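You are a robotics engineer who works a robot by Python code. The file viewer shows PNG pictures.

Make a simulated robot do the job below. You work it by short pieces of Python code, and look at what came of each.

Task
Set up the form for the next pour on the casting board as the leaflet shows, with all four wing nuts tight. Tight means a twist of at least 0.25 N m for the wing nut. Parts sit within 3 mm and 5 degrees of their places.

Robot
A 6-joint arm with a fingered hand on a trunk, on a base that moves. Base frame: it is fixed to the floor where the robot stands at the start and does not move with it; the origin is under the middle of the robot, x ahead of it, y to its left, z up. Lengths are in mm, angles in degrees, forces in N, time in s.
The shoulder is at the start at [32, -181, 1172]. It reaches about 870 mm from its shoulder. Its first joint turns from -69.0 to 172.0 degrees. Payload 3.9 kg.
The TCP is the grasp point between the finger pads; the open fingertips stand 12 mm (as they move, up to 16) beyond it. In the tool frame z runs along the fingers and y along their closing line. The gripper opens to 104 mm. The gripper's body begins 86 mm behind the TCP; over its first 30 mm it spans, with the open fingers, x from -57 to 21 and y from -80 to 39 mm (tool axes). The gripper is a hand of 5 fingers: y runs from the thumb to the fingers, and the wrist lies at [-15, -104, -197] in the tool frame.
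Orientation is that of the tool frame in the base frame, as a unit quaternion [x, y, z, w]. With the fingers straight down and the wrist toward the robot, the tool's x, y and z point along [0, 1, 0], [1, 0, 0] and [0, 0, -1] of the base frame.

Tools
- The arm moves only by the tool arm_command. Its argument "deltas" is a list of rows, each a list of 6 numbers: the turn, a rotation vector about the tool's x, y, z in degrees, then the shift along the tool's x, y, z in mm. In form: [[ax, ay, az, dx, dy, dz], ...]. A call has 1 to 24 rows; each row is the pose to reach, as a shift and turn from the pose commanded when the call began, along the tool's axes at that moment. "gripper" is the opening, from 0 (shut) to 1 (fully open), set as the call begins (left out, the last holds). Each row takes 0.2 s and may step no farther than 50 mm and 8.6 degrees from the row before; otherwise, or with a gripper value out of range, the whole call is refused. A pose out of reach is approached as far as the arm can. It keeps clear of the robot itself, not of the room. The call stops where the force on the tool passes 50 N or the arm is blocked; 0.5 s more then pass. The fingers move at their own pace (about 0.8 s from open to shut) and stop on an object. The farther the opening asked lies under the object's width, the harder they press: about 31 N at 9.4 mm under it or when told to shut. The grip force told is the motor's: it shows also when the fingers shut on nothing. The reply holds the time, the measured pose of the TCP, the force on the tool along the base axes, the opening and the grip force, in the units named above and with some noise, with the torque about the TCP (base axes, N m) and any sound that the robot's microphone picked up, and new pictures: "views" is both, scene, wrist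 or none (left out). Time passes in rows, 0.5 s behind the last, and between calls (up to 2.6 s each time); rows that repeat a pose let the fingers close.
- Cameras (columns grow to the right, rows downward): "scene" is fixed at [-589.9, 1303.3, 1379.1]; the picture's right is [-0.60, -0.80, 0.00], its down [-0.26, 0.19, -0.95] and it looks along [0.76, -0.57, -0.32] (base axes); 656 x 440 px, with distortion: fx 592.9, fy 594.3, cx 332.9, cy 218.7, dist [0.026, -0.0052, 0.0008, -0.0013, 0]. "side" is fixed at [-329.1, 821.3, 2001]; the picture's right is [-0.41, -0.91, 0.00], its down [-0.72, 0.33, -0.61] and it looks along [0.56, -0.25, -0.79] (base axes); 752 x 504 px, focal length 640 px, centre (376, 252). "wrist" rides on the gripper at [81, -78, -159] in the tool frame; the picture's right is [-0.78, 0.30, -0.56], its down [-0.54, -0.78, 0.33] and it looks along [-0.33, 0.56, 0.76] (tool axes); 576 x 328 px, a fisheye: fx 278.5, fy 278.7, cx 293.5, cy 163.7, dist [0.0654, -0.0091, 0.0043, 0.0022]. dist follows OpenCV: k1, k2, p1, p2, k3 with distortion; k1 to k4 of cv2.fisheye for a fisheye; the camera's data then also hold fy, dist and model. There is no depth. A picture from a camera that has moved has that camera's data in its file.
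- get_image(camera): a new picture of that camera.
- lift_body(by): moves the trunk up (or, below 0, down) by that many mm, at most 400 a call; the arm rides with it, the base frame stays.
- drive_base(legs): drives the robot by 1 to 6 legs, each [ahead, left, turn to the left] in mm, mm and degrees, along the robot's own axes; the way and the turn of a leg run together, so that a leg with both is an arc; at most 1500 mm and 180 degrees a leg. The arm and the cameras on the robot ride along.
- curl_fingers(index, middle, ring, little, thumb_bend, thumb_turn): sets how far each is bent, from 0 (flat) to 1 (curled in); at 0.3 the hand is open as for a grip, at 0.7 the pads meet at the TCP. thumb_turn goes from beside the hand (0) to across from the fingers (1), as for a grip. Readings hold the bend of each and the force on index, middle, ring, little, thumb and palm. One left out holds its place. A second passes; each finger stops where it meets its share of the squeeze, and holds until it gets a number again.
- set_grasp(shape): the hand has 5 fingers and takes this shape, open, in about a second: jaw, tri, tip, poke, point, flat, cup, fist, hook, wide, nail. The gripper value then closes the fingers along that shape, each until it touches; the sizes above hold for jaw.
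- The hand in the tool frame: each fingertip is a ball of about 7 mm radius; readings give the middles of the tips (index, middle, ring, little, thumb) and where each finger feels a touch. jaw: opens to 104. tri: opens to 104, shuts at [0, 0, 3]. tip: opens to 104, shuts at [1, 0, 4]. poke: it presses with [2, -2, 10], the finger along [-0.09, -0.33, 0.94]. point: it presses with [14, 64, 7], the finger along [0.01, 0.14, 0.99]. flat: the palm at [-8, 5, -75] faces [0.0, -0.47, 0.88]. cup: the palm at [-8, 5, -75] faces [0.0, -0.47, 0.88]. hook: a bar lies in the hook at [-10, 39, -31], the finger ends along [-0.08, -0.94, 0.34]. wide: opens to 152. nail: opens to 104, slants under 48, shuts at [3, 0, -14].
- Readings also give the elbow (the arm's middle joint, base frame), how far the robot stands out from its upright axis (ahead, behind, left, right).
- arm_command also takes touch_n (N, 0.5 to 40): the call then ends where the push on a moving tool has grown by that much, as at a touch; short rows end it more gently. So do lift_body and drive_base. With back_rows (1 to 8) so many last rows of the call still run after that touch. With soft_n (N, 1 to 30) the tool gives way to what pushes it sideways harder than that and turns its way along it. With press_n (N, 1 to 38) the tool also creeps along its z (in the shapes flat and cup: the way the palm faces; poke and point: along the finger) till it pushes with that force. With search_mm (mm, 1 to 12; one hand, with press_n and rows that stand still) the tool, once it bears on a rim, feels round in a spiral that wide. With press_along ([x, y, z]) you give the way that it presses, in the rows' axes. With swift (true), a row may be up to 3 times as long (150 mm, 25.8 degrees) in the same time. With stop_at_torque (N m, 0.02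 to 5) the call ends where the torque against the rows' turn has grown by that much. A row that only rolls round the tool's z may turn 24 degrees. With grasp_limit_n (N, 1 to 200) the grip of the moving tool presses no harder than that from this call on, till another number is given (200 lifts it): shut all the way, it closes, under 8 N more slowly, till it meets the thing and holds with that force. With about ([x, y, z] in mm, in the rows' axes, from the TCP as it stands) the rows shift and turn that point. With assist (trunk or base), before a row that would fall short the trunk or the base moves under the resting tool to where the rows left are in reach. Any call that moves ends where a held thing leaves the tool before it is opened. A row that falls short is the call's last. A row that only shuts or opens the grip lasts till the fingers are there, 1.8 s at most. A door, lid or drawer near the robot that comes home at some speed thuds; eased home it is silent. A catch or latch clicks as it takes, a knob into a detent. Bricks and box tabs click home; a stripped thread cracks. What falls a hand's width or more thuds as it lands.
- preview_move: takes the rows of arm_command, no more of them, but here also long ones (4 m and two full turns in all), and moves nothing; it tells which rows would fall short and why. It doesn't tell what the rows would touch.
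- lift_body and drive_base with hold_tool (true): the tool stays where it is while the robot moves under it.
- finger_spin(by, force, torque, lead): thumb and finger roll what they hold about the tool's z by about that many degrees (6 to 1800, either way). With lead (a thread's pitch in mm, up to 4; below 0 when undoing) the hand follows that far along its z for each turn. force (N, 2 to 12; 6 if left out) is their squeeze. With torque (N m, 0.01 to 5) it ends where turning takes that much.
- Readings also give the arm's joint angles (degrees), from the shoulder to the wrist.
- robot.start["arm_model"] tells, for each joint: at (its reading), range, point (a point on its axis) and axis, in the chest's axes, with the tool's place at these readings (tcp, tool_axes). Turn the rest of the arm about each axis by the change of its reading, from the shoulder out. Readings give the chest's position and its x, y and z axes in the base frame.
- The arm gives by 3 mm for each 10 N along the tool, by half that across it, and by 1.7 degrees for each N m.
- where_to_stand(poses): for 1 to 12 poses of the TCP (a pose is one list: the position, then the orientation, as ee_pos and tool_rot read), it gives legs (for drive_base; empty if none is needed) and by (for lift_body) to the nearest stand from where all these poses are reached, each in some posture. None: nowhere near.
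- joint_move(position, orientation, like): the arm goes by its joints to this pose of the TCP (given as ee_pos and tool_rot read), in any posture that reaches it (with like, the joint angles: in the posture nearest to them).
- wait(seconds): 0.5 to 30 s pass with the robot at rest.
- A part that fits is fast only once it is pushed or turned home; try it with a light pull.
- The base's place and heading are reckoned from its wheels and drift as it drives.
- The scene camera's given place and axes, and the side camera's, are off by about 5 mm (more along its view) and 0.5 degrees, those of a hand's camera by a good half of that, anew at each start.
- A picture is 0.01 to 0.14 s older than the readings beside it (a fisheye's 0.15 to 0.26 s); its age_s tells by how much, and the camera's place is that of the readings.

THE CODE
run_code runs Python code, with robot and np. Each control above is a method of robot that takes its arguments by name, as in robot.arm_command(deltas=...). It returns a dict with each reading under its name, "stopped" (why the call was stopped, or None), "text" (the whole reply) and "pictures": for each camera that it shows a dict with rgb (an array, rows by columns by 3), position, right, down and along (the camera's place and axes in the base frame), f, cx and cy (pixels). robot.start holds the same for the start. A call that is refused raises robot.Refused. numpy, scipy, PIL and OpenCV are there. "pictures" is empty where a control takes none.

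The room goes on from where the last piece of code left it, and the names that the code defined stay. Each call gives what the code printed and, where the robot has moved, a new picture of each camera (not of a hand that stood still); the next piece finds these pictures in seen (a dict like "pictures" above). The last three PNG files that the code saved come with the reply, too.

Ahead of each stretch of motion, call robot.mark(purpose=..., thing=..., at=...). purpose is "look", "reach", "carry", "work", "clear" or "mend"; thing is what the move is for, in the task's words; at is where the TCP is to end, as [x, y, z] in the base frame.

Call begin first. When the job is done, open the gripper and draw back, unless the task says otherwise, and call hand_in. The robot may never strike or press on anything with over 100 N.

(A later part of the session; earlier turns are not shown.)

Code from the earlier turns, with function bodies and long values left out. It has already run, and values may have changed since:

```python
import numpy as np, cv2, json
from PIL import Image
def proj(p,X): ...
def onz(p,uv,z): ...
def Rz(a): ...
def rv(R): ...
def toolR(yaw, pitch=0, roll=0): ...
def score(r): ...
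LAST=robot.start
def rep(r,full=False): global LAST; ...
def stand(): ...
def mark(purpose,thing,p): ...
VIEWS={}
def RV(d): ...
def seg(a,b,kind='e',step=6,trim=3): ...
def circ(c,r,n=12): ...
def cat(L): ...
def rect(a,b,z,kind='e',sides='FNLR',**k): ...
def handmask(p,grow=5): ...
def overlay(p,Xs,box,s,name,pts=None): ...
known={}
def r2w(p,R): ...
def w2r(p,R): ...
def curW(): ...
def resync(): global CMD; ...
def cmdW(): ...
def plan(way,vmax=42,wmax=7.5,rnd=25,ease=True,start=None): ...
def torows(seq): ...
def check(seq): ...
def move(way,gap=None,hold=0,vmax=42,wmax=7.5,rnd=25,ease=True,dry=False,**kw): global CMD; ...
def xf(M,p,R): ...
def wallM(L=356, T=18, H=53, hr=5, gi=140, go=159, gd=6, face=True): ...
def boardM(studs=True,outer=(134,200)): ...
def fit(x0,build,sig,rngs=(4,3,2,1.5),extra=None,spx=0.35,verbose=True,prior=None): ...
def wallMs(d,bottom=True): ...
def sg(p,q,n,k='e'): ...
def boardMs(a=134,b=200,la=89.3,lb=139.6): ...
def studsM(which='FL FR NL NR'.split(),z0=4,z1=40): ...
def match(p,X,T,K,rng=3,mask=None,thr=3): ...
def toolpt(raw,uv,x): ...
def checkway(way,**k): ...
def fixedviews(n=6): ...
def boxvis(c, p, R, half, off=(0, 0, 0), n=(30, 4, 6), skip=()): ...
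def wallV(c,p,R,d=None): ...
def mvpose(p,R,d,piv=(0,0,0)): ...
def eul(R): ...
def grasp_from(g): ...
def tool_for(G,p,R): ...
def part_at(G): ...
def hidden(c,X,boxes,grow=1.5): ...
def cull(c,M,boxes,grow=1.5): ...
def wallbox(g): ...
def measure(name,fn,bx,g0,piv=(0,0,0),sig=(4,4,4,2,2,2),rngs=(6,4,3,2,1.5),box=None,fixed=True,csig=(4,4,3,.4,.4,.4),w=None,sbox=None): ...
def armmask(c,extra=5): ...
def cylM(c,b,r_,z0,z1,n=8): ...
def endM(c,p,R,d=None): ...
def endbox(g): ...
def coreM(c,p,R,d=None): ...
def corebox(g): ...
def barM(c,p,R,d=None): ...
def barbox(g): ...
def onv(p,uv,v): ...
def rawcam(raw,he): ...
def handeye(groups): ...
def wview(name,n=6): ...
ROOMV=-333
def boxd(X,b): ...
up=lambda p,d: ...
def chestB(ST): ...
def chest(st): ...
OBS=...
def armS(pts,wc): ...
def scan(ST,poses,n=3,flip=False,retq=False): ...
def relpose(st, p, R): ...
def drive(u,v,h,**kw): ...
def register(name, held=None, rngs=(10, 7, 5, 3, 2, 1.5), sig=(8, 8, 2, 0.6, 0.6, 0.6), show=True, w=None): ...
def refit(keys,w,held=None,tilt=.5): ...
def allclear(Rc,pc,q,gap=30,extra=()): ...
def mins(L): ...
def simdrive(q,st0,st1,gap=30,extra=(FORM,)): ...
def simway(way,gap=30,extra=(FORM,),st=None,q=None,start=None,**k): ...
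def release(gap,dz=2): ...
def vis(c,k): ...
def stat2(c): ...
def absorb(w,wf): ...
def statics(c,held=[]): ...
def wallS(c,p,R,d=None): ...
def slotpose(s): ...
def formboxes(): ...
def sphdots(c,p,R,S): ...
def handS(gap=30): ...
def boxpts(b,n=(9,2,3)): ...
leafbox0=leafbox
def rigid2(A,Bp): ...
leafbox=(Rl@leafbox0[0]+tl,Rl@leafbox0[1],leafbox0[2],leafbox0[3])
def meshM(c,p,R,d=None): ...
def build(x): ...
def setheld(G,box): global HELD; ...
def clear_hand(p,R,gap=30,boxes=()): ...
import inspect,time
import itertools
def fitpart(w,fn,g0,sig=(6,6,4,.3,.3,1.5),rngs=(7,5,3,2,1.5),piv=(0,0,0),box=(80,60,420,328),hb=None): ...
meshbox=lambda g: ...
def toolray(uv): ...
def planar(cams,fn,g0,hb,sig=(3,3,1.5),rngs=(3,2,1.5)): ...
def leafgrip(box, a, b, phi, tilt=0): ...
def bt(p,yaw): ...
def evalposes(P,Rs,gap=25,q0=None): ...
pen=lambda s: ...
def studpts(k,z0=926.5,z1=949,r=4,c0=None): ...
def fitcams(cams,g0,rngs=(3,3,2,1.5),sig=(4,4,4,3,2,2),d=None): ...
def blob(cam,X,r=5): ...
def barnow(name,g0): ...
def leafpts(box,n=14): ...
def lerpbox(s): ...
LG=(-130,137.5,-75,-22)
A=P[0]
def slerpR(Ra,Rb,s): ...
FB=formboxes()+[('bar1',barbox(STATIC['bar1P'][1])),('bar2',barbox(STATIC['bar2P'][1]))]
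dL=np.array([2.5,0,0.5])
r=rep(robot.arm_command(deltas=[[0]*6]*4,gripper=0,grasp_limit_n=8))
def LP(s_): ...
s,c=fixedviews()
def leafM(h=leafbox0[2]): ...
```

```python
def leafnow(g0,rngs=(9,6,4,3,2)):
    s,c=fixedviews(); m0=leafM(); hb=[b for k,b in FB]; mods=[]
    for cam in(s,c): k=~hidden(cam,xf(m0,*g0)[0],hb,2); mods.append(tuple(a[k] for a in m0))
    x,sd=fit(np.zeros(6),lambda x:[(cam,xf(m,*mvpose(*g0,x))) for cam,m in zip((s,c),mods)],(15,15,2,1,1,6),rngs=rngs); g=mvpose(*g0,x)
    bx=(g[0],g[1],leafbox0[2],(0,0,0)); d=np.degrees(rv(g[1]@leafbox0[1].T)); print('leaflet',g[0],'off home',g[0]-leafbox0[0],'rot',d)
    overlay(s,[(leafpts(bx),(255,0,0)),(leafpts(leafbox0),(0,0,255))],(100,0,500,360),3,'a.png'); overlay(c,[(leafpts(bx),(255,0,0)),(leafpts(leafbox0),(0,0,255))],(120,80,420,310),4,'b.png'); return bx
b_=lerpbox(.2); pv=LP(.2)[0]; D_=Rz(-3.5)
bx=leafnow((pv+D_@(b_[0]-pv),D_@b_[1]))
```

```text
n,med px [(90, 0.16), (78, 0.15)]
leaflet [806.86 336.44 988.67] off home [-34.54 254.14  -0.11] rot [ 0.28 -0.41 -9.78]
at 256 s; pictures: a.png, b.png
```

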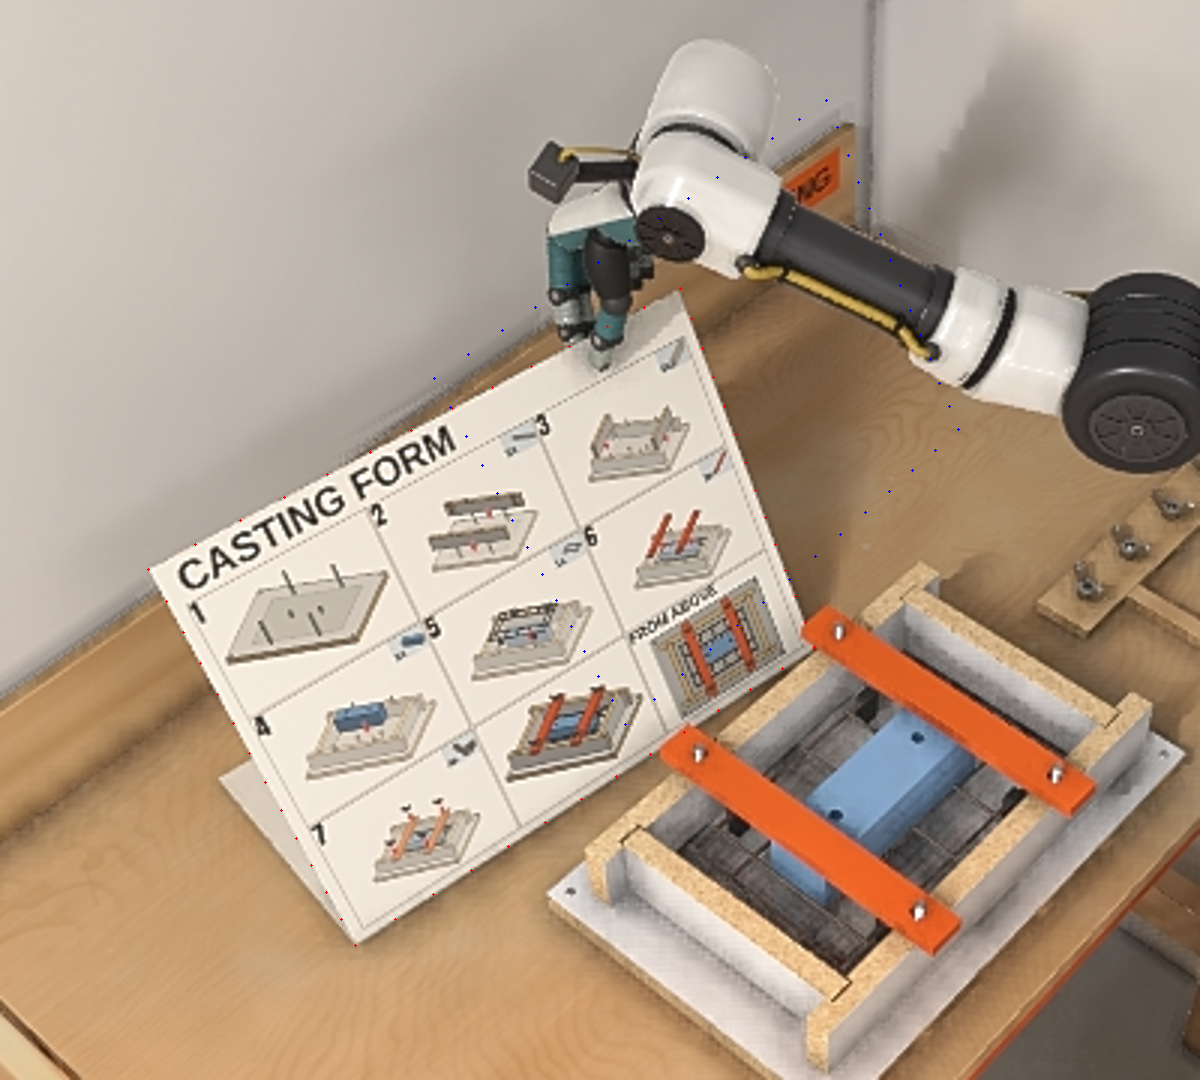

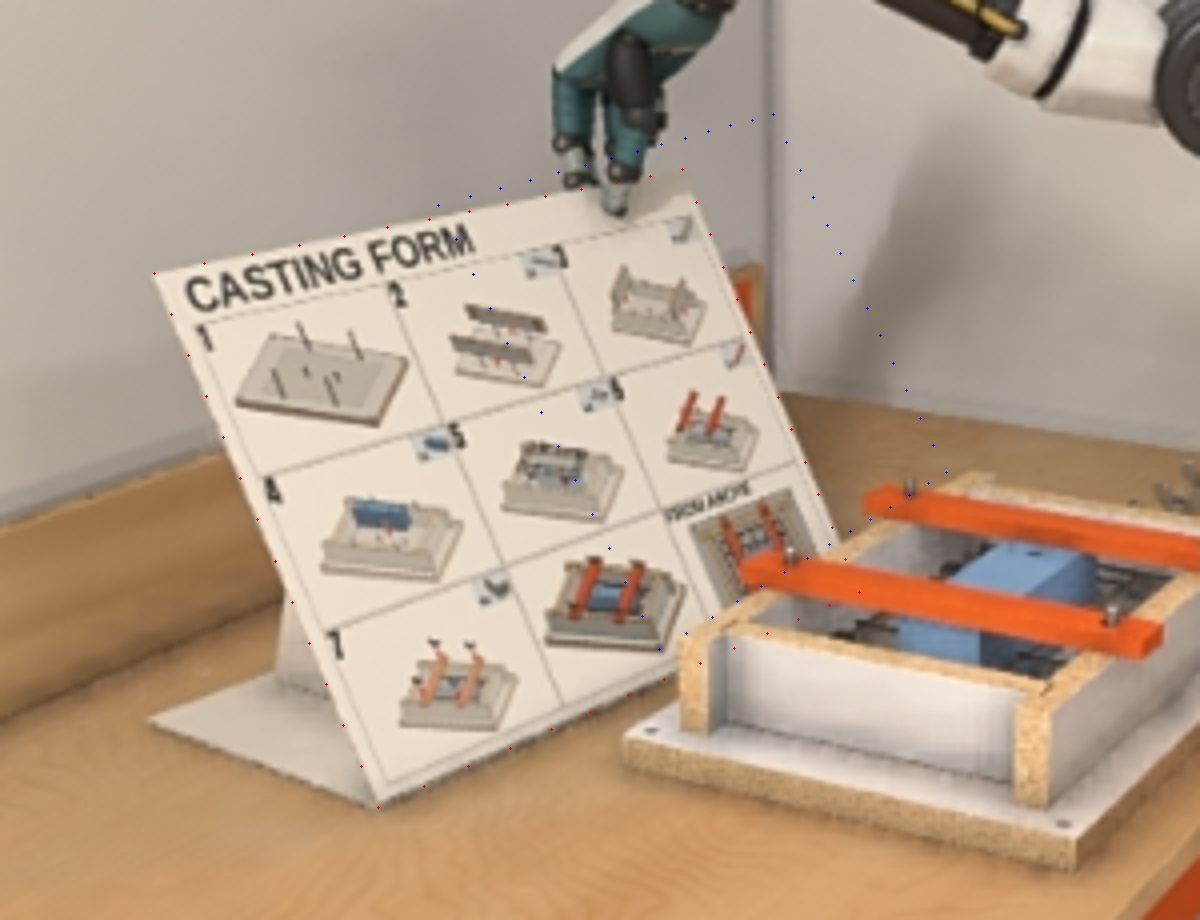

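```python
way=[(LP(s_)[0],Rz(l)@LP(s_)[1]) for s_,l in((.45,3),(.75,3.5),(1,3.5))]
move(way,vmax=20,hold=2)
bx=leafnow((leafbox0[0],leafbox0[1]),rngs=(12,9,6,4,3,2))
```

```text
rows 16 sv 53 margin 27 elbow z 1183 vmin -91 dq 3 q [ 54.  38.  57.  26. -84.  22.]
t 259.3 stop None | tcp [ 922.8  -17.8 1106.3] yaw 0.1 z [-0.147, 0.223, -0.964] F [ 0.4 -0.5  0.2] M [ 0.03  0.02 -0.01] gap 0.5 gf 8.3 ff [3.9, 4.3, 0.0, 0.1, 7.4, 0.0]
   > mean force: [0.22, 0.12, 0.09]
   > touch: [[10.1, 1.1, 2.4], [-6.5, -1.5, 1.9], -, -, [0.1, -4.9, 4.3]]
   > joints allow a turn about the tool's z of: [50.0, -40.0]
n,med px [(94, 0.16), (71, 0.13)]
leaflet [865.23  94.71 988.87] off home [23.83 12.41  0.08] rot [  0.18  -0.06 -10.72]
at 259 s; pictures: scene, wrist, side, a.png, b.png
```

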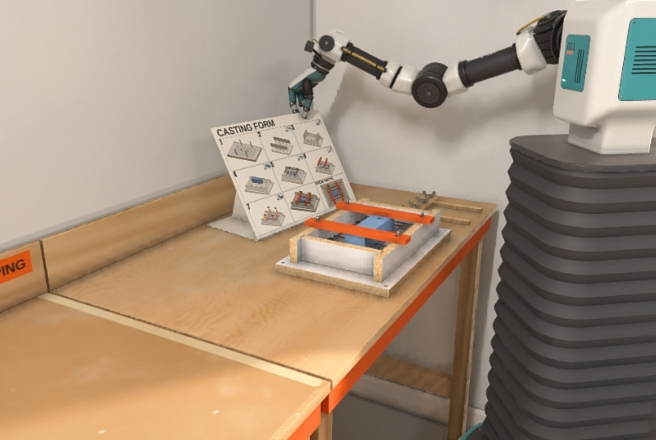

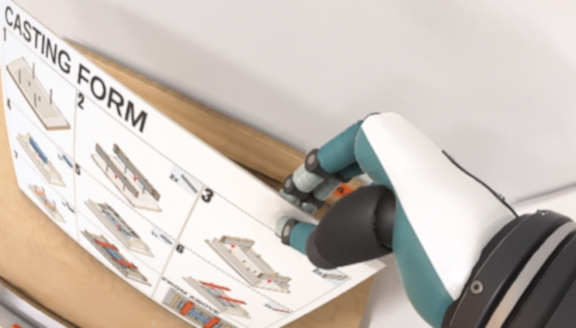

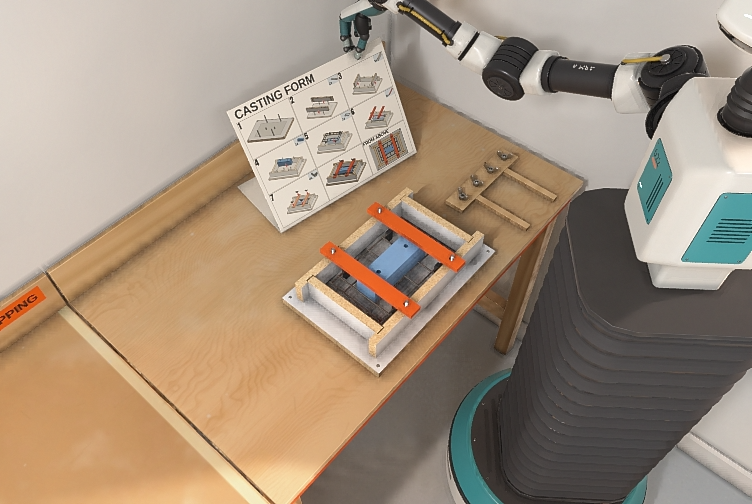

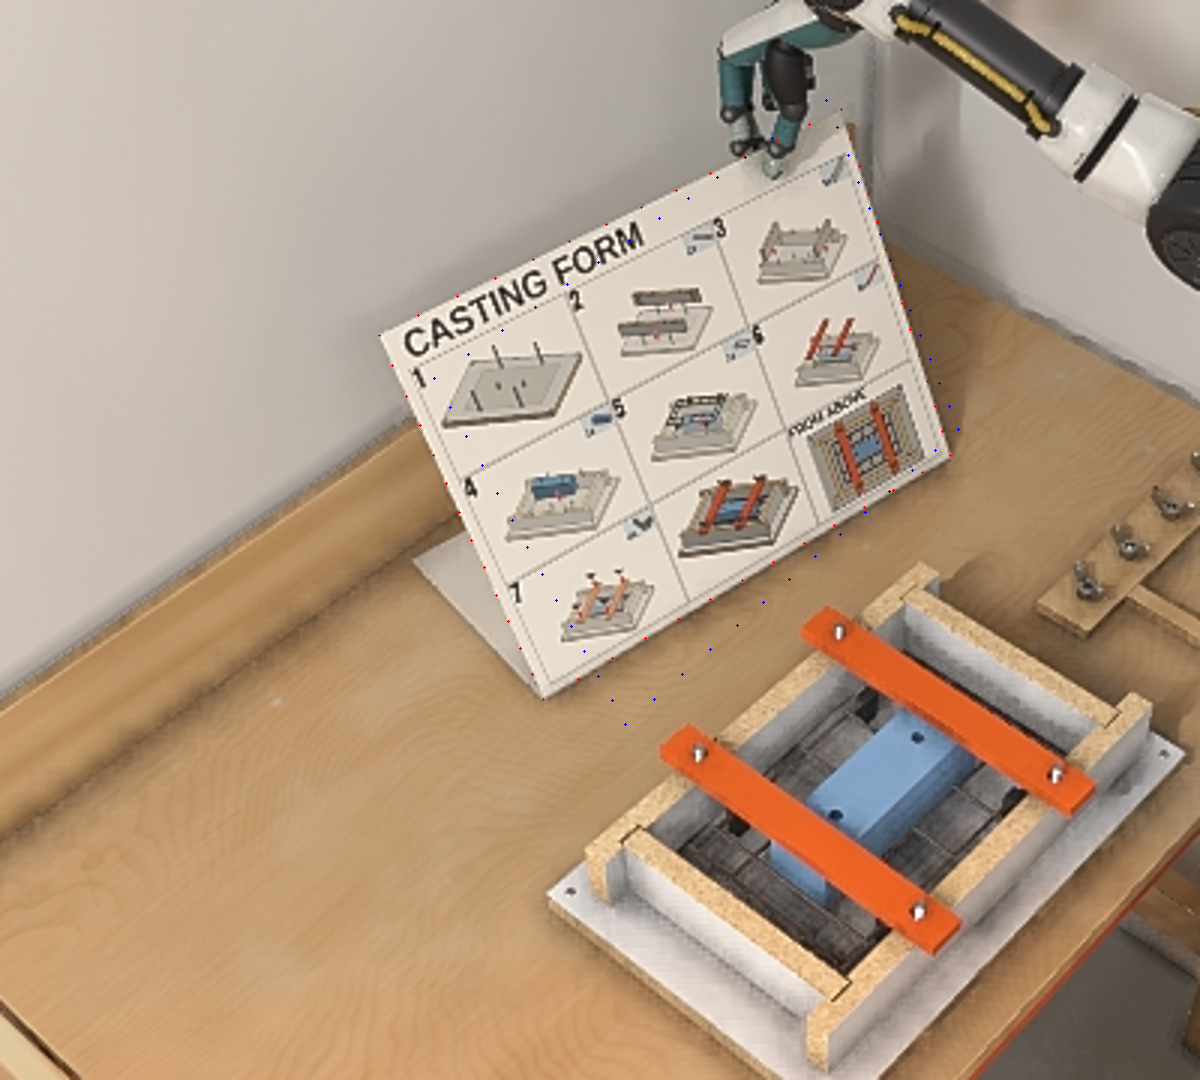

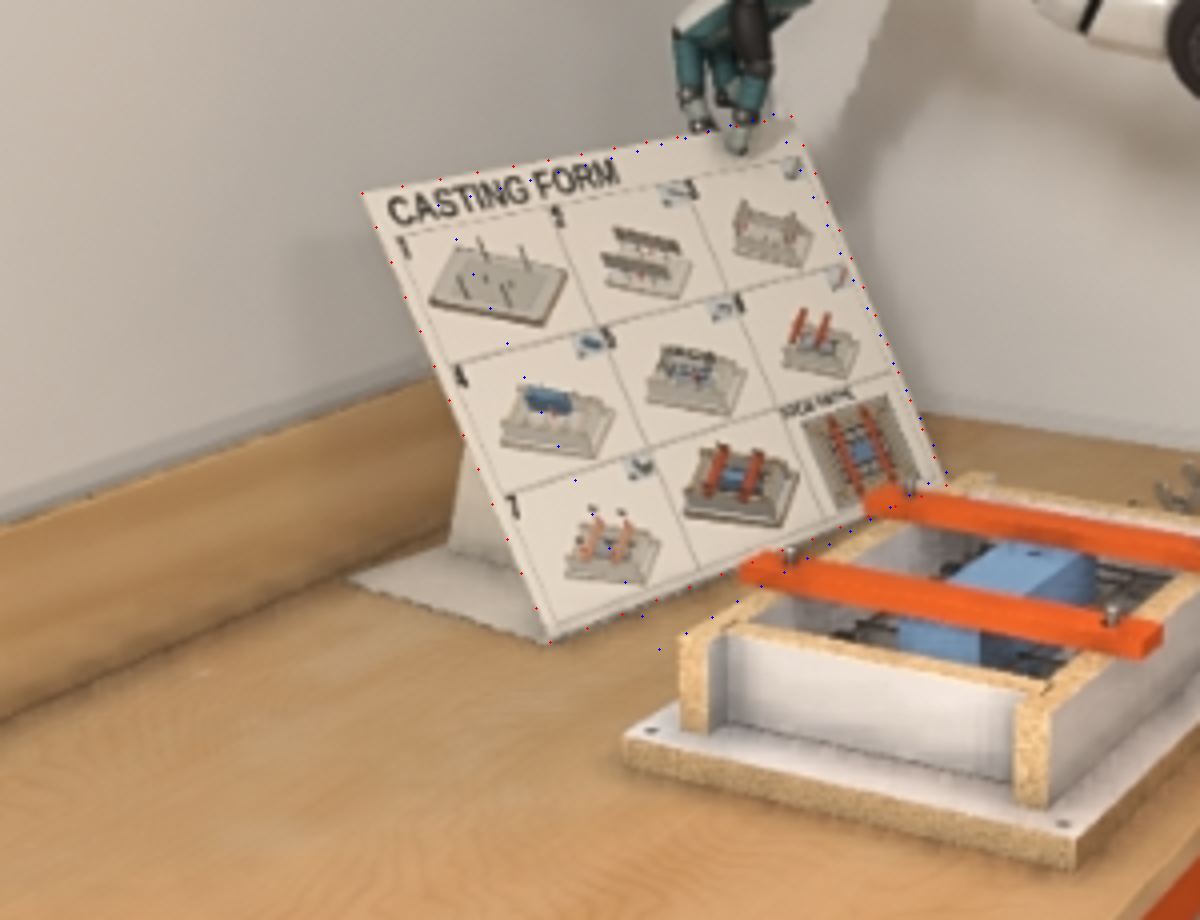

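```python
p,R=cmdW()
move([(p+[-15,-17,0],R)],vmax=8,hold=2)
bx=leafnow((bx[0]+[-10,-15,0],Rz(-1.5)@bx[1]),rngs=(9,6,4,3,2))
```

```text
rows 6 sv 54 margin 29 elbow z 1193 vmin -120 dq 3 q [ 49.  42.  64.  30. -86.  25.]
t 260.7 stop None | tcp [ 907.4  -33.9 1107.5] yaw 0.1 z [-0.145, 0.223, -0.964] F [ 1.2  0.7 -0.9] M [ 0.01  0.03 -0.04] gap 0.5 gf 7.9 ff [4.4, 3.8, 0.1, 0.0, 7.5, 0.1]
   > mean force: [-0.24, -0.07, -0.25]
   > touch: [[9.9, 2.3, 3.3], [-6.5, -2.6, 2.6], -, -, [0.5, -4.8, 4.6]]
   > joints allow a turn about the tool's z of: [60.0, -50.0]
n,med px [(94, 0.15), (80, 0.13)]
leaflet [856.13  80.83 989.31] off home [14.73 -1.46  0.53] rot [  0.22  -0.36 -12.9 ]
at 261 s; pictures: scene, wrist, side, a.png, b.png
```

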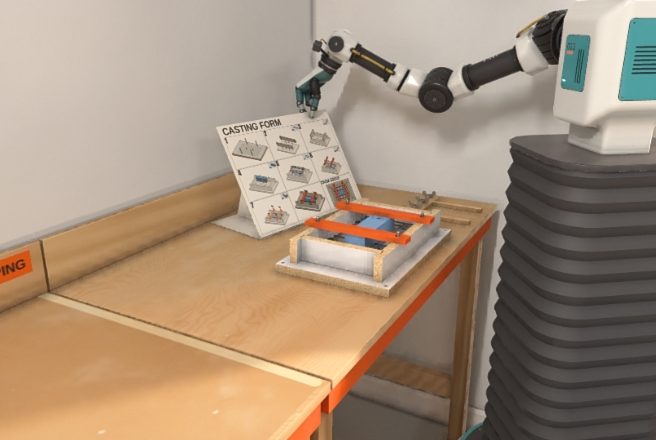

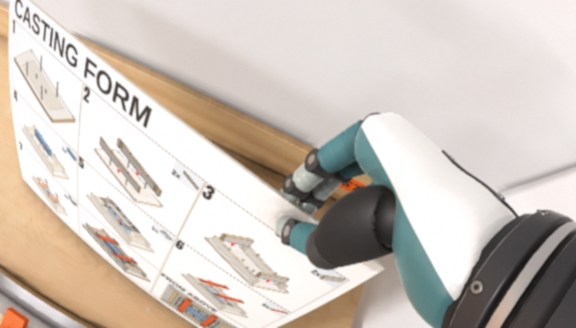

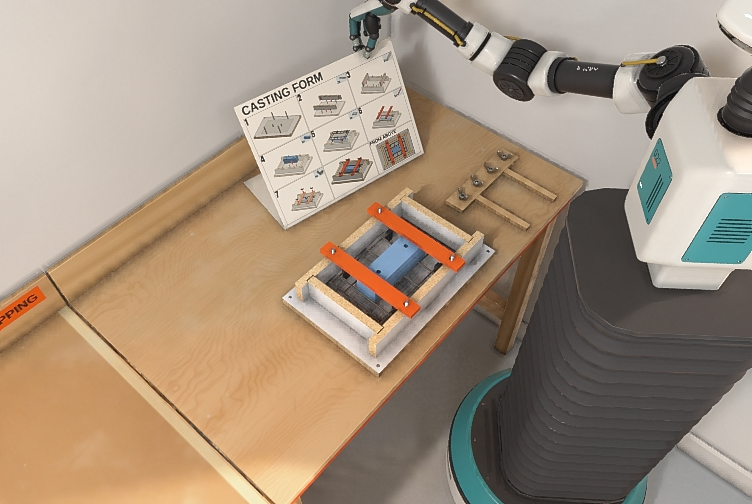

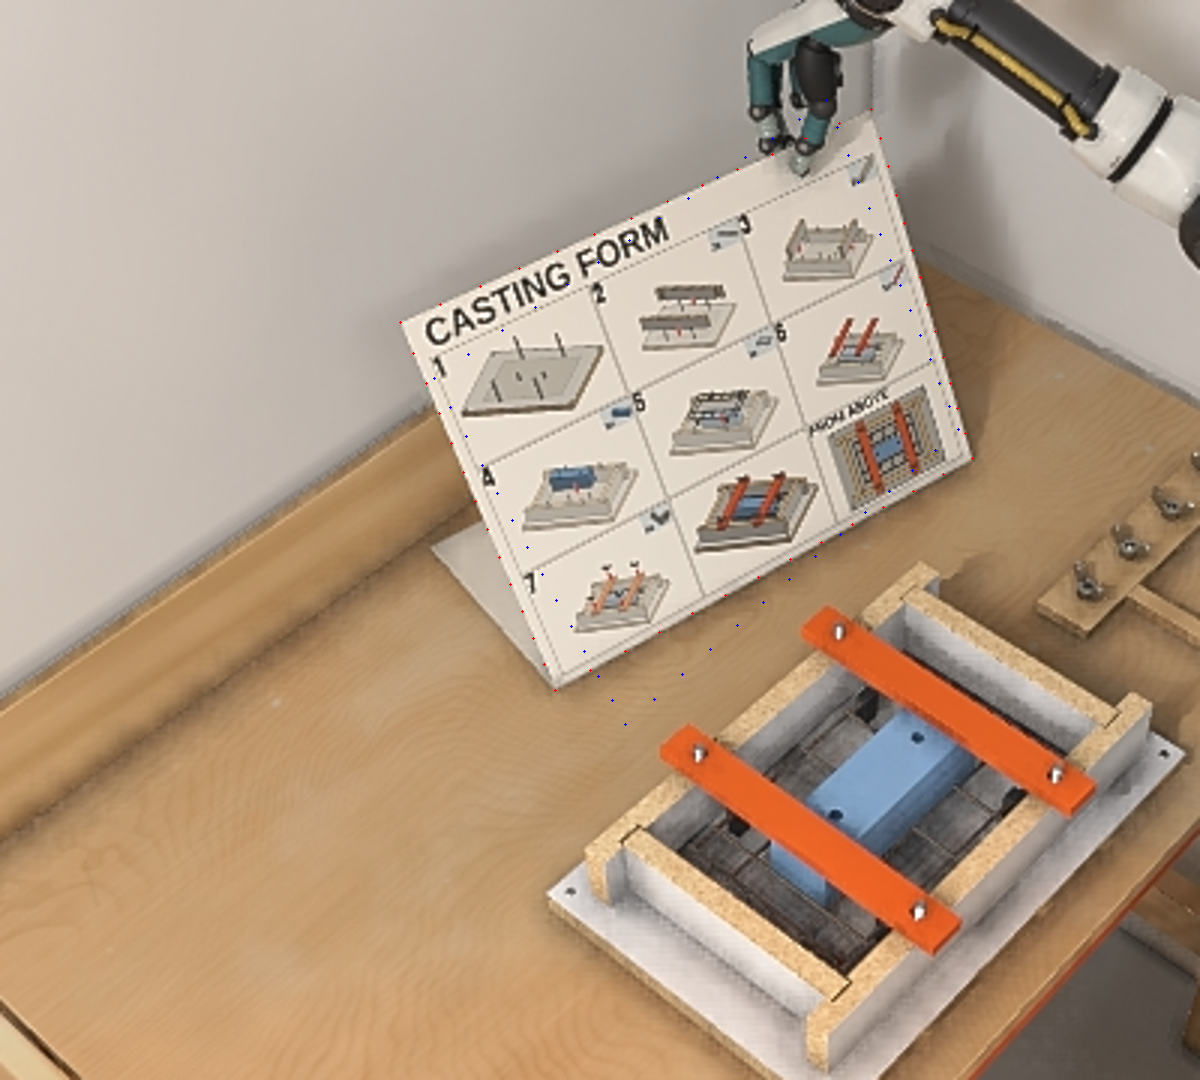

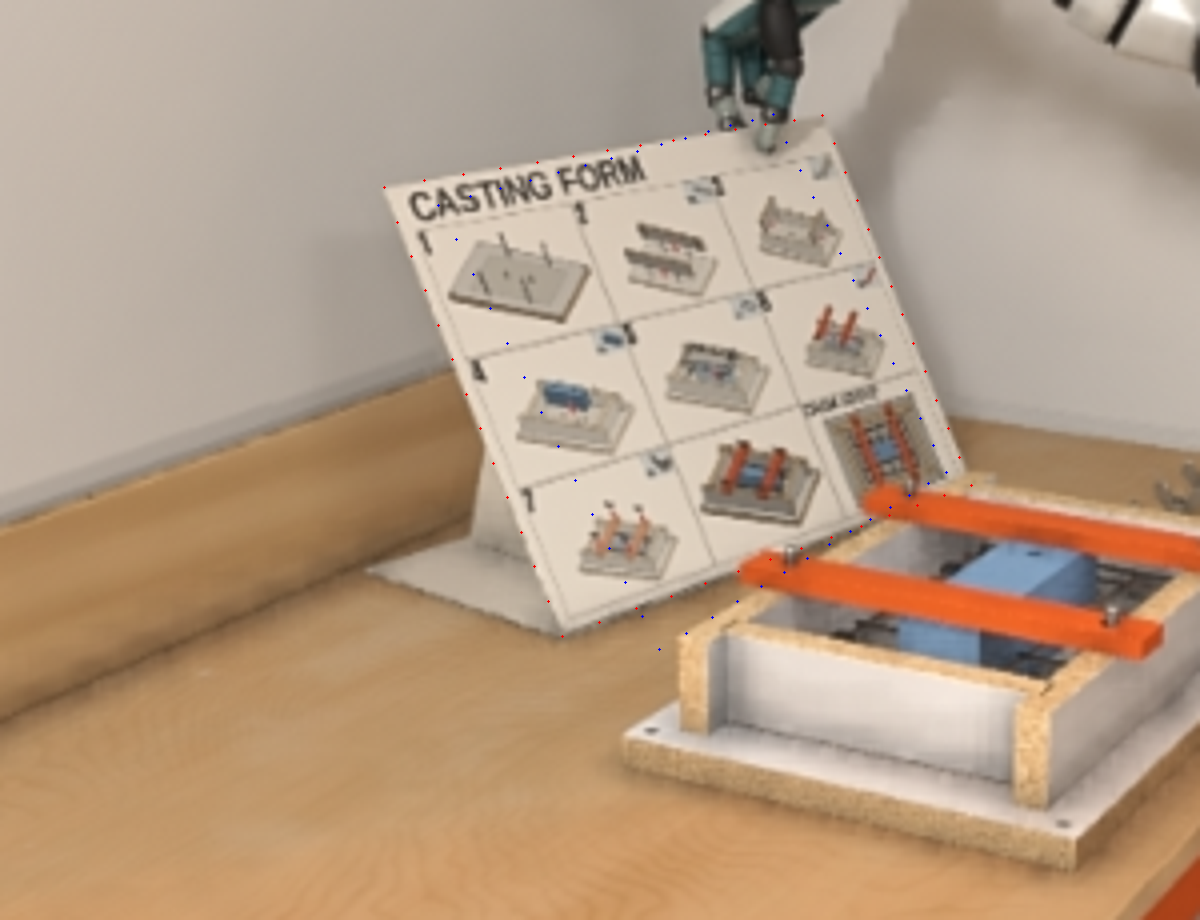

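```python
leafbox=bx; OBS[-1]=bx
ims=[]
for k in('v27','v28','v12','v13','v62'):
    v=VIEWS[k]; print(k,v['position'].round(0),[proj(v,[571,y,875])[0].round(0).tolist() for y in(-39,-99,-159,-219)])
def tiles(cams,pts,r,s,name,X=None):
    rows=[]
    for cam in cams:
        row=[]
        for P_ in pts:
            u=proj(cam,P_)[0]; rr=int(r*cam['f']/np.linalg.norm(np.array(P_)-cam['position']))+1; x0,y0=np.round(u).astype(int)
            im=Image.fromarray(cam['rgb']).crop((x0-rr,y0-rr,x0+rr,y0+rr)).resize((s,s),Image.BICUBIC); im=np.array(im); k=s/(2*rr)
            if X is not None:
                for XX,col in X:
                    for uu in proj(cam,XX):
                        if np.all(np.abs(uu-u)<rr): cv2.circle(im,(int((uu[0]+.5-x0+rr)*k),int((uu[1]+.5-y0+rr)*k)),1,col,-1)
            row.append(im)
        rows.append(np.hstack(row))
    Image.fromarray(np.vstack(rows)).save(name)
NP=[np.array([571.,y,877]) for y in(-39,-99,-159,-219)]
s,c=fixedviews(12)
tiles([VIEWS[k] for k in('v27','v28','v12')],NP,30,330,'a.png'); tiles([s,c,VIEWS['v13']],NP,30,330,'b.png')
```

```text
v27 [ 620.  -76. 1106.] [[44.0, 298.0], [118.0, 338.0], [191.0, 367.0], [254.0, 386.0]]
v28 [ 622.  -71. 1048.] [[25.0, 318.0], [126.0, 369.0], [220.0, 400.0], [296.0, 414.0]]
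v12 [ 533.  175. 1161.] [[311.0, 151.0], [326.0, 120.0], [338.0, 96.0], [348.0, 75.0]]
v13 [ 534.  178. 1149.] [[310.0, 153.0], [325.0, 123.0], [337.0, 98.0], [347.0, 78.0]]
v62 [ 770.   62. 1160.] [[293.0, 376.0], [327.0, 344.0], [355.0, 315.0], [377.0, 290.0]]
at 261 s; pictures: a.png, b.png
```

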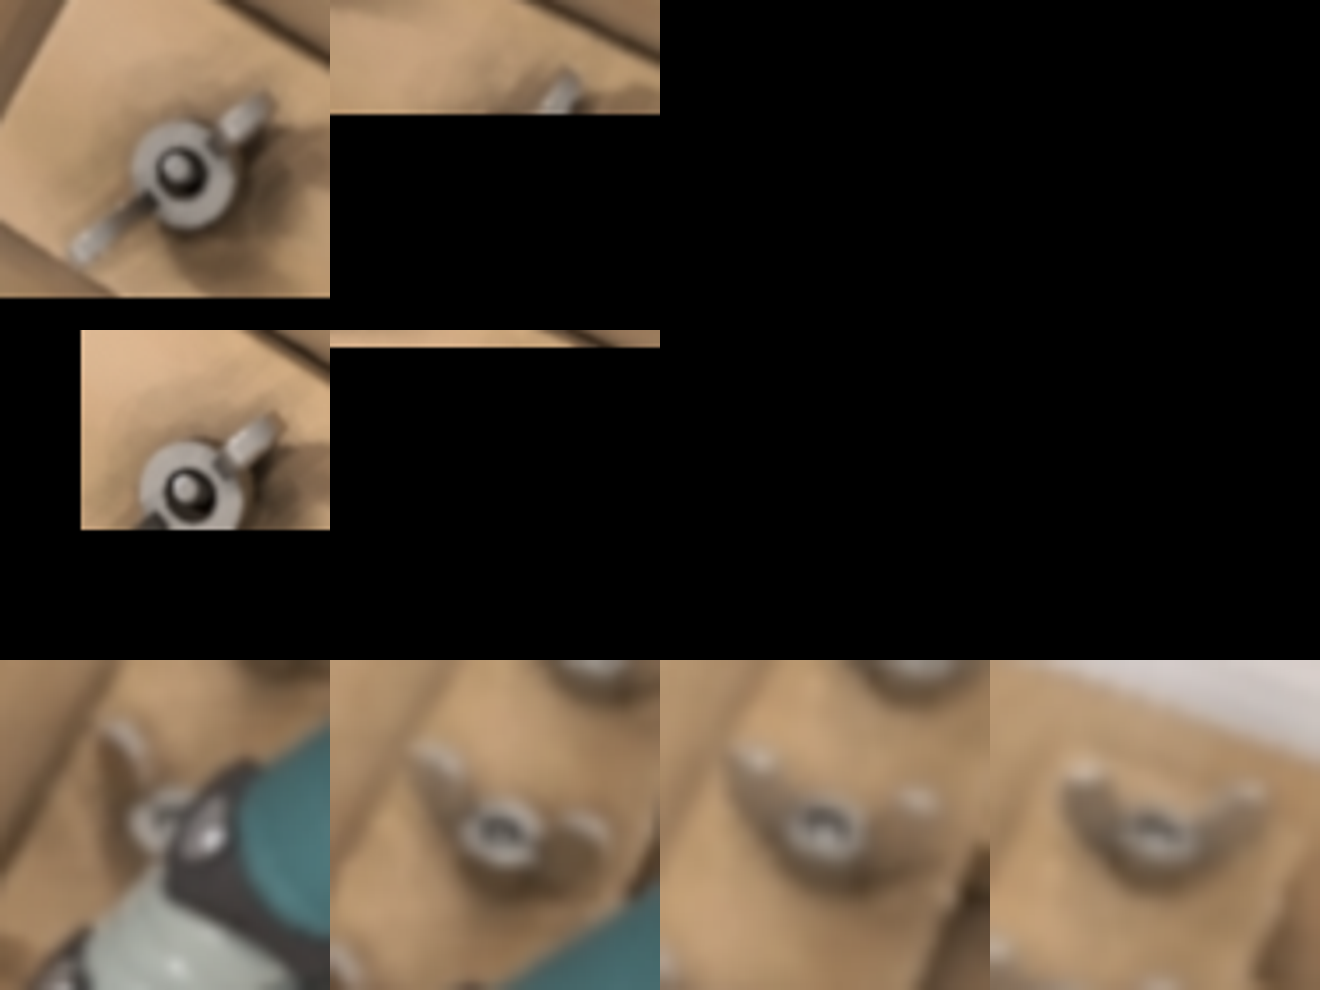

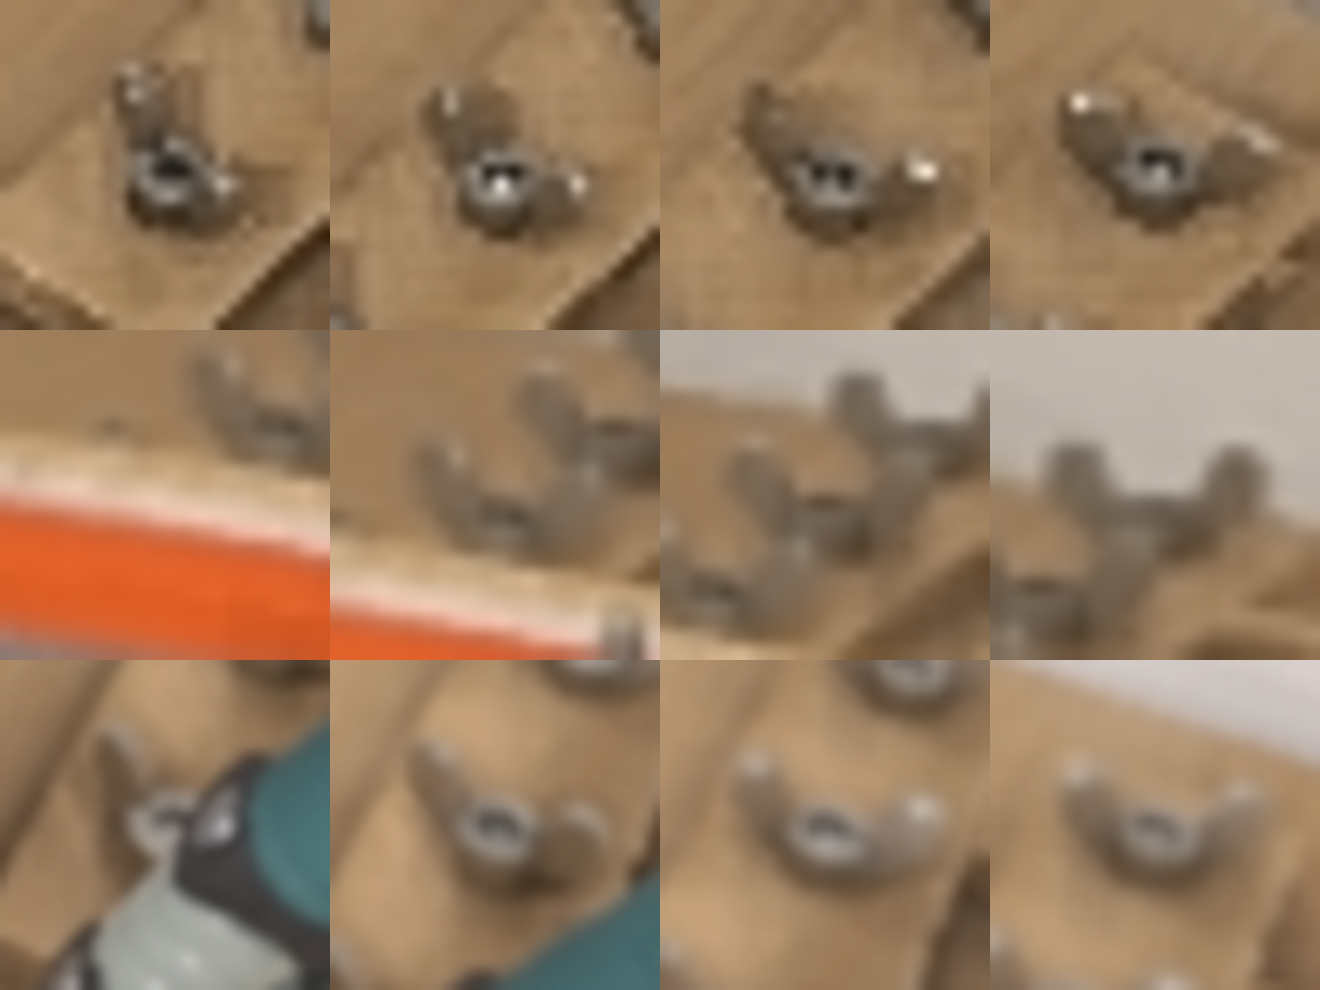

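```python
def tile2uv(cam,P_,r,s_,xy):
    u=proj(cam,P_)[0]; rr=int(r*cam['f']/np.linalg.norm(np.array(P_)-cam['position']))+1; x0,y0=np.round(u).astype(int); k=s_/(2*rr)
    return np.array([xy[0]/k+x0-rr-.5,xy[1]/k+y0-rr-.5])
clk=[((135,85),(222,185)),((120,100),(247,185)),((100,100),(262,170)),((90,102),(265,140))]
PSI=[]
for P_,(a,b) in zip(NP,clk):
    A_,B_=[onz(s,tile2uv(s,P_,30,330,x),888) for x in(a,b)]; d=A_-B_; PSI.append(np.degrees(np.arctan2(d[1],d[0]))); print(((A_+B_)/2).round(1),np.linalg.norm(d).round(1),round(PSI[-1]))
GR=np.array(list(itertools.product(np.arange(-175,126,25),np.arange(25,501,50),np.arange(-10,61,10),(0,-80))),float)
YW=np.arange(-135,151,15); studs={k:known['base'+k][:2] for k in('FR','NR','FL','NL')}
def okyaws(P_):
    out=[]
    for y_ in YW:
        r=scan(GR,[(np.array(P_),toolR(y_))]); out.append((r[0]>38)&(r[1]>5)&(r[2]>45))
    return np.array(out).T
t0=time.time(); OK={k:okyaws([*v,955.]) for k,v in studs.items()}; OKn=[okyaws([571,y,875.]) for y in(-39,-99,-159,-219)]; print(time.time()-t0)
def longest(b):
    bst=(0,0,0);i=0
    while i<len(b):
        j=i
        while j<len(b) and b[j]: j+=1
        if j-i>bst[0]: bst=(j-i,YW[i],YW[j-1])
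        i=j+1
    return bst
rng_=np.array([[longest(OK[k][i])[0] for k in studs] for i in range(len(GR))]); nn=np.array([[o[i].sum() for o in OKn] for i in range(len(GR))])
for i in np.argsort(-(rng_.min(1)*10+np.minimum(nn.min(1),8)*4+rng_.mean(1)))[:10]: print(GR[i],[longest(OK[k][i])[1:] for k in studs],[longest(o[i])[1:] for o in OKn])
```

```text
[570.1 -39.5 888. ] 29.1 -20
[569.9 -98.1 888. ] 31.4 -5
[ 571.  -157.9  888. ] 32.3 8
[ 571.3 -218.7  888. ] 32.2 23
47.62442970275879
[-50. 275.  30.   0.] [(np.int64(-75), np.int64(75)), (np.int64(-60), np.int64(45)), (np.int64(-45), np.int64(75)), (np.int64(-15), np.int64(105))] [(np.int64(0), np.int64(60)), (np.int64(-30), np.int64(0)), (np.int64(-90), np.int64(-15)), (np.int64(-90), np.int64(-30))]
[-50. 175.  40.   0.] [(np.int64(-75), np.int64(90)), (np.int64(-45), np.int64(135)), (np.int64(-45), np.int64(75)), (np.int64(-15), np.int64(120))] [(np.int64(60), np.int64(90)), (np.int64(-45), np.int64(-30)), (np.int64(-120), np.int64(-75)), (np.int64(-105), np.int64(-105))]
[-25.  75.  50.   0.] [(np.int64(-75), np.int64(105)), (np.int64(-30), np.int64(150)), (np.int64(-30), np.int64(90)), (np.int64(-45), np.int64(135))] [(np.int64(120), np.int64(150)), (0, 0), (np.int64(-105), np.int64(-105)), (0, 0)]
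[-50. 375.  20.   0.] [(np.int64(-75), np.int64(45)), (np.int64(-60), np.int64(105)), (np.int64(-60), np.int64(60)), (np.int64(-75), np.int64(105))] [(np.int64(-15), np.int64(30)), (np.int64(-30), np.int64(0)), (np.int64(-60), np.int64(-30)), (0, 0)]
[-75. 275.  30.   0.] [(np.int64(-60), np.int64(60)), (np.int64(-60), np.int64(120)), (np.int64(-30), np.int64(60)), (np.int64(-60), np.int64(105))] [(np.int64(0), np.int64(45)), (np.int64(-30), np.int64(30)), (np.int64(-90), np.int64(0)), (np.int64(-75), np.int64(-30))]
[-100.  225.   30.  -80.] [(np.int64(-60), np.int64(60)), (np.int64(-30), np.int64(105)), (np.int64(-30), np.int64(60)), (np.int64(0), np.int64(90))] [(np.int64(0), np.int64(75)), (np.int64(-30), np.int64(0)), (np.int64(-105), np.int64(-30)), (np.int64(-90), np.int64(-45))]
[-25. 225.  30.   0.] [(np.int64(-90), np.int64(90)), (np.int64(-60), np.int64(120)), (np.int64(-45), np.int64(75)), (np.int64(30), np.int64(105))] [(np.int64(0), np.int64(90)), (np.int64(-30), np.int64(0)), (np.int64(-120), np.int64(-15)), (np.int64(-105), np.int64(-30))]
[-50. 225.  30.   0.] [(np.int64(-75), np.int64(75)), (np.int64(-60), np.int64(120)), (np.int64(-30), np.int64(75)), (np.int64(30), np.int64(105))] [(np.int64(0), np.int64(75)), (np.int64(-30), np.int64(60)), (np.int64(-105), np.int64(0)), (np.int64(-90), np.int64(-15))]
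[-50. 125.  40.   0.] [(np.int64(-60), np.int64(90)), (np.int64(-45), np.int64(120)), (np.int64(-15), np.int64(75)), (np.int64(15), np.int64(120))] [(np.int64(75), np.int64(105)), (np.int64(-45), np.int64(-30)), (np.int64(-105), np.int64(-60)), (np.int64(-120), np.int64(-75))]
[-25. 475.  10.   0.] [(np.int64(-75), np.int64(30)), (np.int64(-75), np.int64(105)), (np.int64(-60), np.int64(60)), (np.int64(-75), np.int64(90))] [(np.int64(-30), np.int64(0)), (0, 0), (0, 0), (0, 0)]
at 261 s; pictures: none, as the robot has not moved
```

```python
GR0=GR; keep=rng_.min(1)>=7; GR=GR0[keep]; R0=rng_[keep]; print(len(GR))
GRf=np.array(list(itertools.product(np.arange(-150,51,25),np.arange(50,401,25),np.arange(15,56,5),(0,-60))),float); GR=GRf
NS=[];NY=[]
for P_,ps in zip(NP,PSI):
    opts=[ps+sg_*90+d for sg_ in(1,-1) for d in(0,-10,10)]; sc=[]
    for y_ in opts:
        r=scan(GR,[(np.array([P_[0],P_[1],935.]),toolR(y_)),(np.array([P_[0],P_[1],875.]),toolR(y_))],n=1)
        S=handS(30); room=((S[:,:3]@toolR(y_).T+P_)[:,1]-ROOMV-S[:,3]).min(); sc.append(np.minimum(score(r),room/3))
    sc=np.array(sc); NS.append(sc.max(0)); NY.append(np.array(opts)[sc.argmax(0)])
NS=np.array(NS).T; NY=np.array(NY).T
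o=np.argsort(-NS.min(1))[:12]
for i in o: print(GR[i],NS[i].round(0),NY[i].round(0))
print((NS.min(1)>4).sum())
```

```text
23
[ 0. 50. 15.  0.] [20. 17. 16. 18.] [ 60.  75. -72. -67.]
[ 0. 75. 15.  0.] [20. 16. 16. 18.] [ 60.  75. -72. -67.]
[  0. 100.  15.   0.] [19. 15. 17. 18.] [ 60.  75. -72. -67.]
[-25.  50.  20.   0.] [19. 15. 15. 18.] [ 60.  75. -72. -67.]
[ 25. 150.  15.   0.] [17. 15. 15. 18.] [ 60.  75. -72. -67.]
[ 25. 125.  15.   0.] [18. 16. 15. 18.] [ 70.  75. -72. -67.]
[-25.  50.  15.   0.] [19. 14. 18. 18.] [ 60.  75. -72. -67.]
[-25.  75.  20.   0.] [19. 14. 15. 18.] [ 60.  75. -72. -67.]
[ 25. 100.  15.   0.] [19. 16. 14. 18.] [ 70.  75. -72. -67.]
[25. 50. 15.  0.] [20. 17. 14. 17.] [ 70.  85. -72. -57.]
[25. 75. 15.  0.] [19. 16. 14. 17.] [ 70.  85. -72. -57.]
[  0. 125.  15.   0.] [19. 14. 17. 18.] [ 60.  75. -72. -67.]
732
at 261 s; pictures: none, as the robot has not moved
```

```python
k_=NS.min(1)>5; GR=GRf[k_]; NSk=NS[k_]; NYk=NY[k_]; YW=np.arange(-130,161,10)
def okyaws(P_):
    out=[]
    for y_ in YW:
        r=scan(GR,[(np.array(P_),toolR(y_))]); out.append((r[0]>32)&(r[1]>4)&(r[2]>40))
    return np.array(out).T
OK={k:okyaws([*v,955.]) for k,v in studs.items()}
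rng_=np.array([[longest(OK[k][i])[0] for k in studs] for i in range(len(GR))])
for i in np.argsort(-(rng_.min(1)*10+np.minimum(NSk.min(1),12)+rng_.mean(1)))[:10]: print(GR[i],[tuple(int(x) for x in longest(OK[k][i])[1:]) for k in studs],NSk[i].round(0),NYk[i].round(0))
```

```text
[-50. 325.  25.   0.] [(-80, 70), (-60, 120), (-60, 70), (-70, 110)] [ 9.  8. 11.  9.] [-100.  -95.  -72.  -57.]
[-50. 275.  30.   0.] [(-80, 80), (-60, 130), (-50, 80), (-20, 110)] [ 8.  9. 11.  6.] [ 60. -95. -82. -57.]
[-50. 250.  30.   0.] [(-80, 80), (-60, 120), (-50, 80), (0, 110)] [ 9.  9. 11.  9.] [ 70. -95. -82. -77.]
[-50. 300.  25.   0.] [(-80, 70), (-60, 120), (-50, 70), (0, 110)] [ 9.  8. 12. 10.] [-100.  -95.  -72.  -57.]
[-75. 225.  35.   0.] [(-70, 70), (-50, 130), (-40, 70), (-60, 120)] [ 8.  9. 10.  7.] [ 70. -95. -82. -67.]
[-75. 300.  25. -60.] [(-80, 70), (-50, 110), (-50, 70), (-10, 100)] [ 8.  9. 11.  9.] [  60. -105.  -72.  -67.]
[-50. 200.  35.   0.] [(-80, 90), (-60, 130), (-40, 80), (10, 120)] [ 8.  8. 10.  6.] [ 80. -85. -92. -77.]
[-75. 350.  20. -60.] [(-70, 60), (-50, 110), (-50, 60), (-20, 90)] [ 8.  8. 10.  6.] [-100.  -85.  -72.  -57.]
[-75. 275.  30.   0.] [(-70, 70), (-60, 120), (-40, 60), (-70, 110)] [ 9.  9. 11.  9.] [-100.  -95.  -72.  -67.]
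[-25. 350.  20.   0.] [(-90, 70), (-70, 120), (-70, 80), (0, 100)] [ 9.  8. 12.  9.] [-110.  -95.  -72.  -57.]
at 261 s; pictures: none, as the robot has not moved
```

```python
p,R=cmdW(); stN=(-50,285,29,0)
way=[(p-42*R[:,2],R),(p-58*R[:,2]+[-45,0,0],R)]
o,q=simway(way[1:],40,start=w2r(*way[0])); o2=simdrive(q,tuple(stand())+(0,),stN,40); print(o,o2)
assert o['leaf']>10 and o2[0]['leaf']>15
mark('clear','leaflet',way[-1][0])
release(40,1)
if LAST['finger_gap']<25: rep(robot.arm_command(deltas=[[0]*6]))
move(way,rnd=12,vmax=28)
mark('reach','wing nut',(571,-39,875))
drive(*stN[:3]); print(curW()[0])
bx=leafnow((bx[0],bx[1]),rngs=(6,4,3,2)); leafbox=bx; OBS[-1]=bx
```

```text
{'leaf': 21, 'room': 149, 'table': 279, 'form': 305, 'armroom': 86, 'arm': 198, 'sv': 55, 'mg': 19, 'err': 0} ({'leaf': 33, 'room': 156, 'table': 298, 'form': 211, 'armroom': 91, 'arm': 215}, 'umax 113 vmin 56')
rows 1 sv 57 margin 29 elbow z 1194 vmin -120 dq 0 q [ 49.  42.  64.  30. -86.  25.]
t 261.4 stop None | tcp [ 906.5  -36.3 1107.6] yaw 0.1 z [-0.145, 0.223, -0.964] F [-0.4 -0.  -0.6] M [-0.02 -0.02  0.02] gap 5.4 gf 0.1 ff [0.1, 0.0, 0.0, 0.1, 0.1, 0.1]
   > joints allow a turn about the tool's z of: [60.0, -50.0]
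t 262.1 stop None | tcp [ 906.5  -36.1 1107.8] yaw 0.3 z [-0.147, 0.222, -0.964] F [ 0.7 -0.1 -0.4] M [ 0.03 -0.01 -0.02] gap 39.8 gf 0.0 ff [0.0, 0.1, 0.0, 0.1, 0.1, 0.1]
   > mean force: [-0.36, 0.08, -0.16]
   > joints allow a turn about the tool's z of: [60.0, -50.0]
rows 4 sv 55 margin 19 elbow z 1198 vmin -162 dq 11 q [ 44.  49.  80.  38. -96.  32.]
t 263.4 stop None | tcp [ 869.6  -49.  1165.5] yaw 0.3 z [-0.144, 0.221, -0.965] F [0.7 0.5 0.1] M [ 0.01 -0.    0.01] gap 39.8 gf 0.1 ff [0.1, 0.1, 0.1, 0.1, 0.0, 0.1]
   > joints allow a turn about the tool's z of: [80.0, -70.0]
t 266.1 stop None | tcp [ 671.7   50.9 1164.1] yaw -10.4 z [-0.102, 0.246, -0.964] F [-0.4 -0.4 -0.1] M [ 0.01 -0.   -0.03] gap 39.8 gf 0.0 ff [0.1, 0.1, 0.0, 0.0, 0.1, 0.0]
stand [-49.66 290.84  29.  ]
[ 668.     27.64 1167.03]
n,med px [(95, 0.14), (87, 0.13)]
leaflet [855.44  80.37 988.68] off home [14.04 -1.92 -0.11] rot [  0.23  -0.03 -13.32]
at 266 s; pictures: scene, wrist, side, a.png, b.png
```

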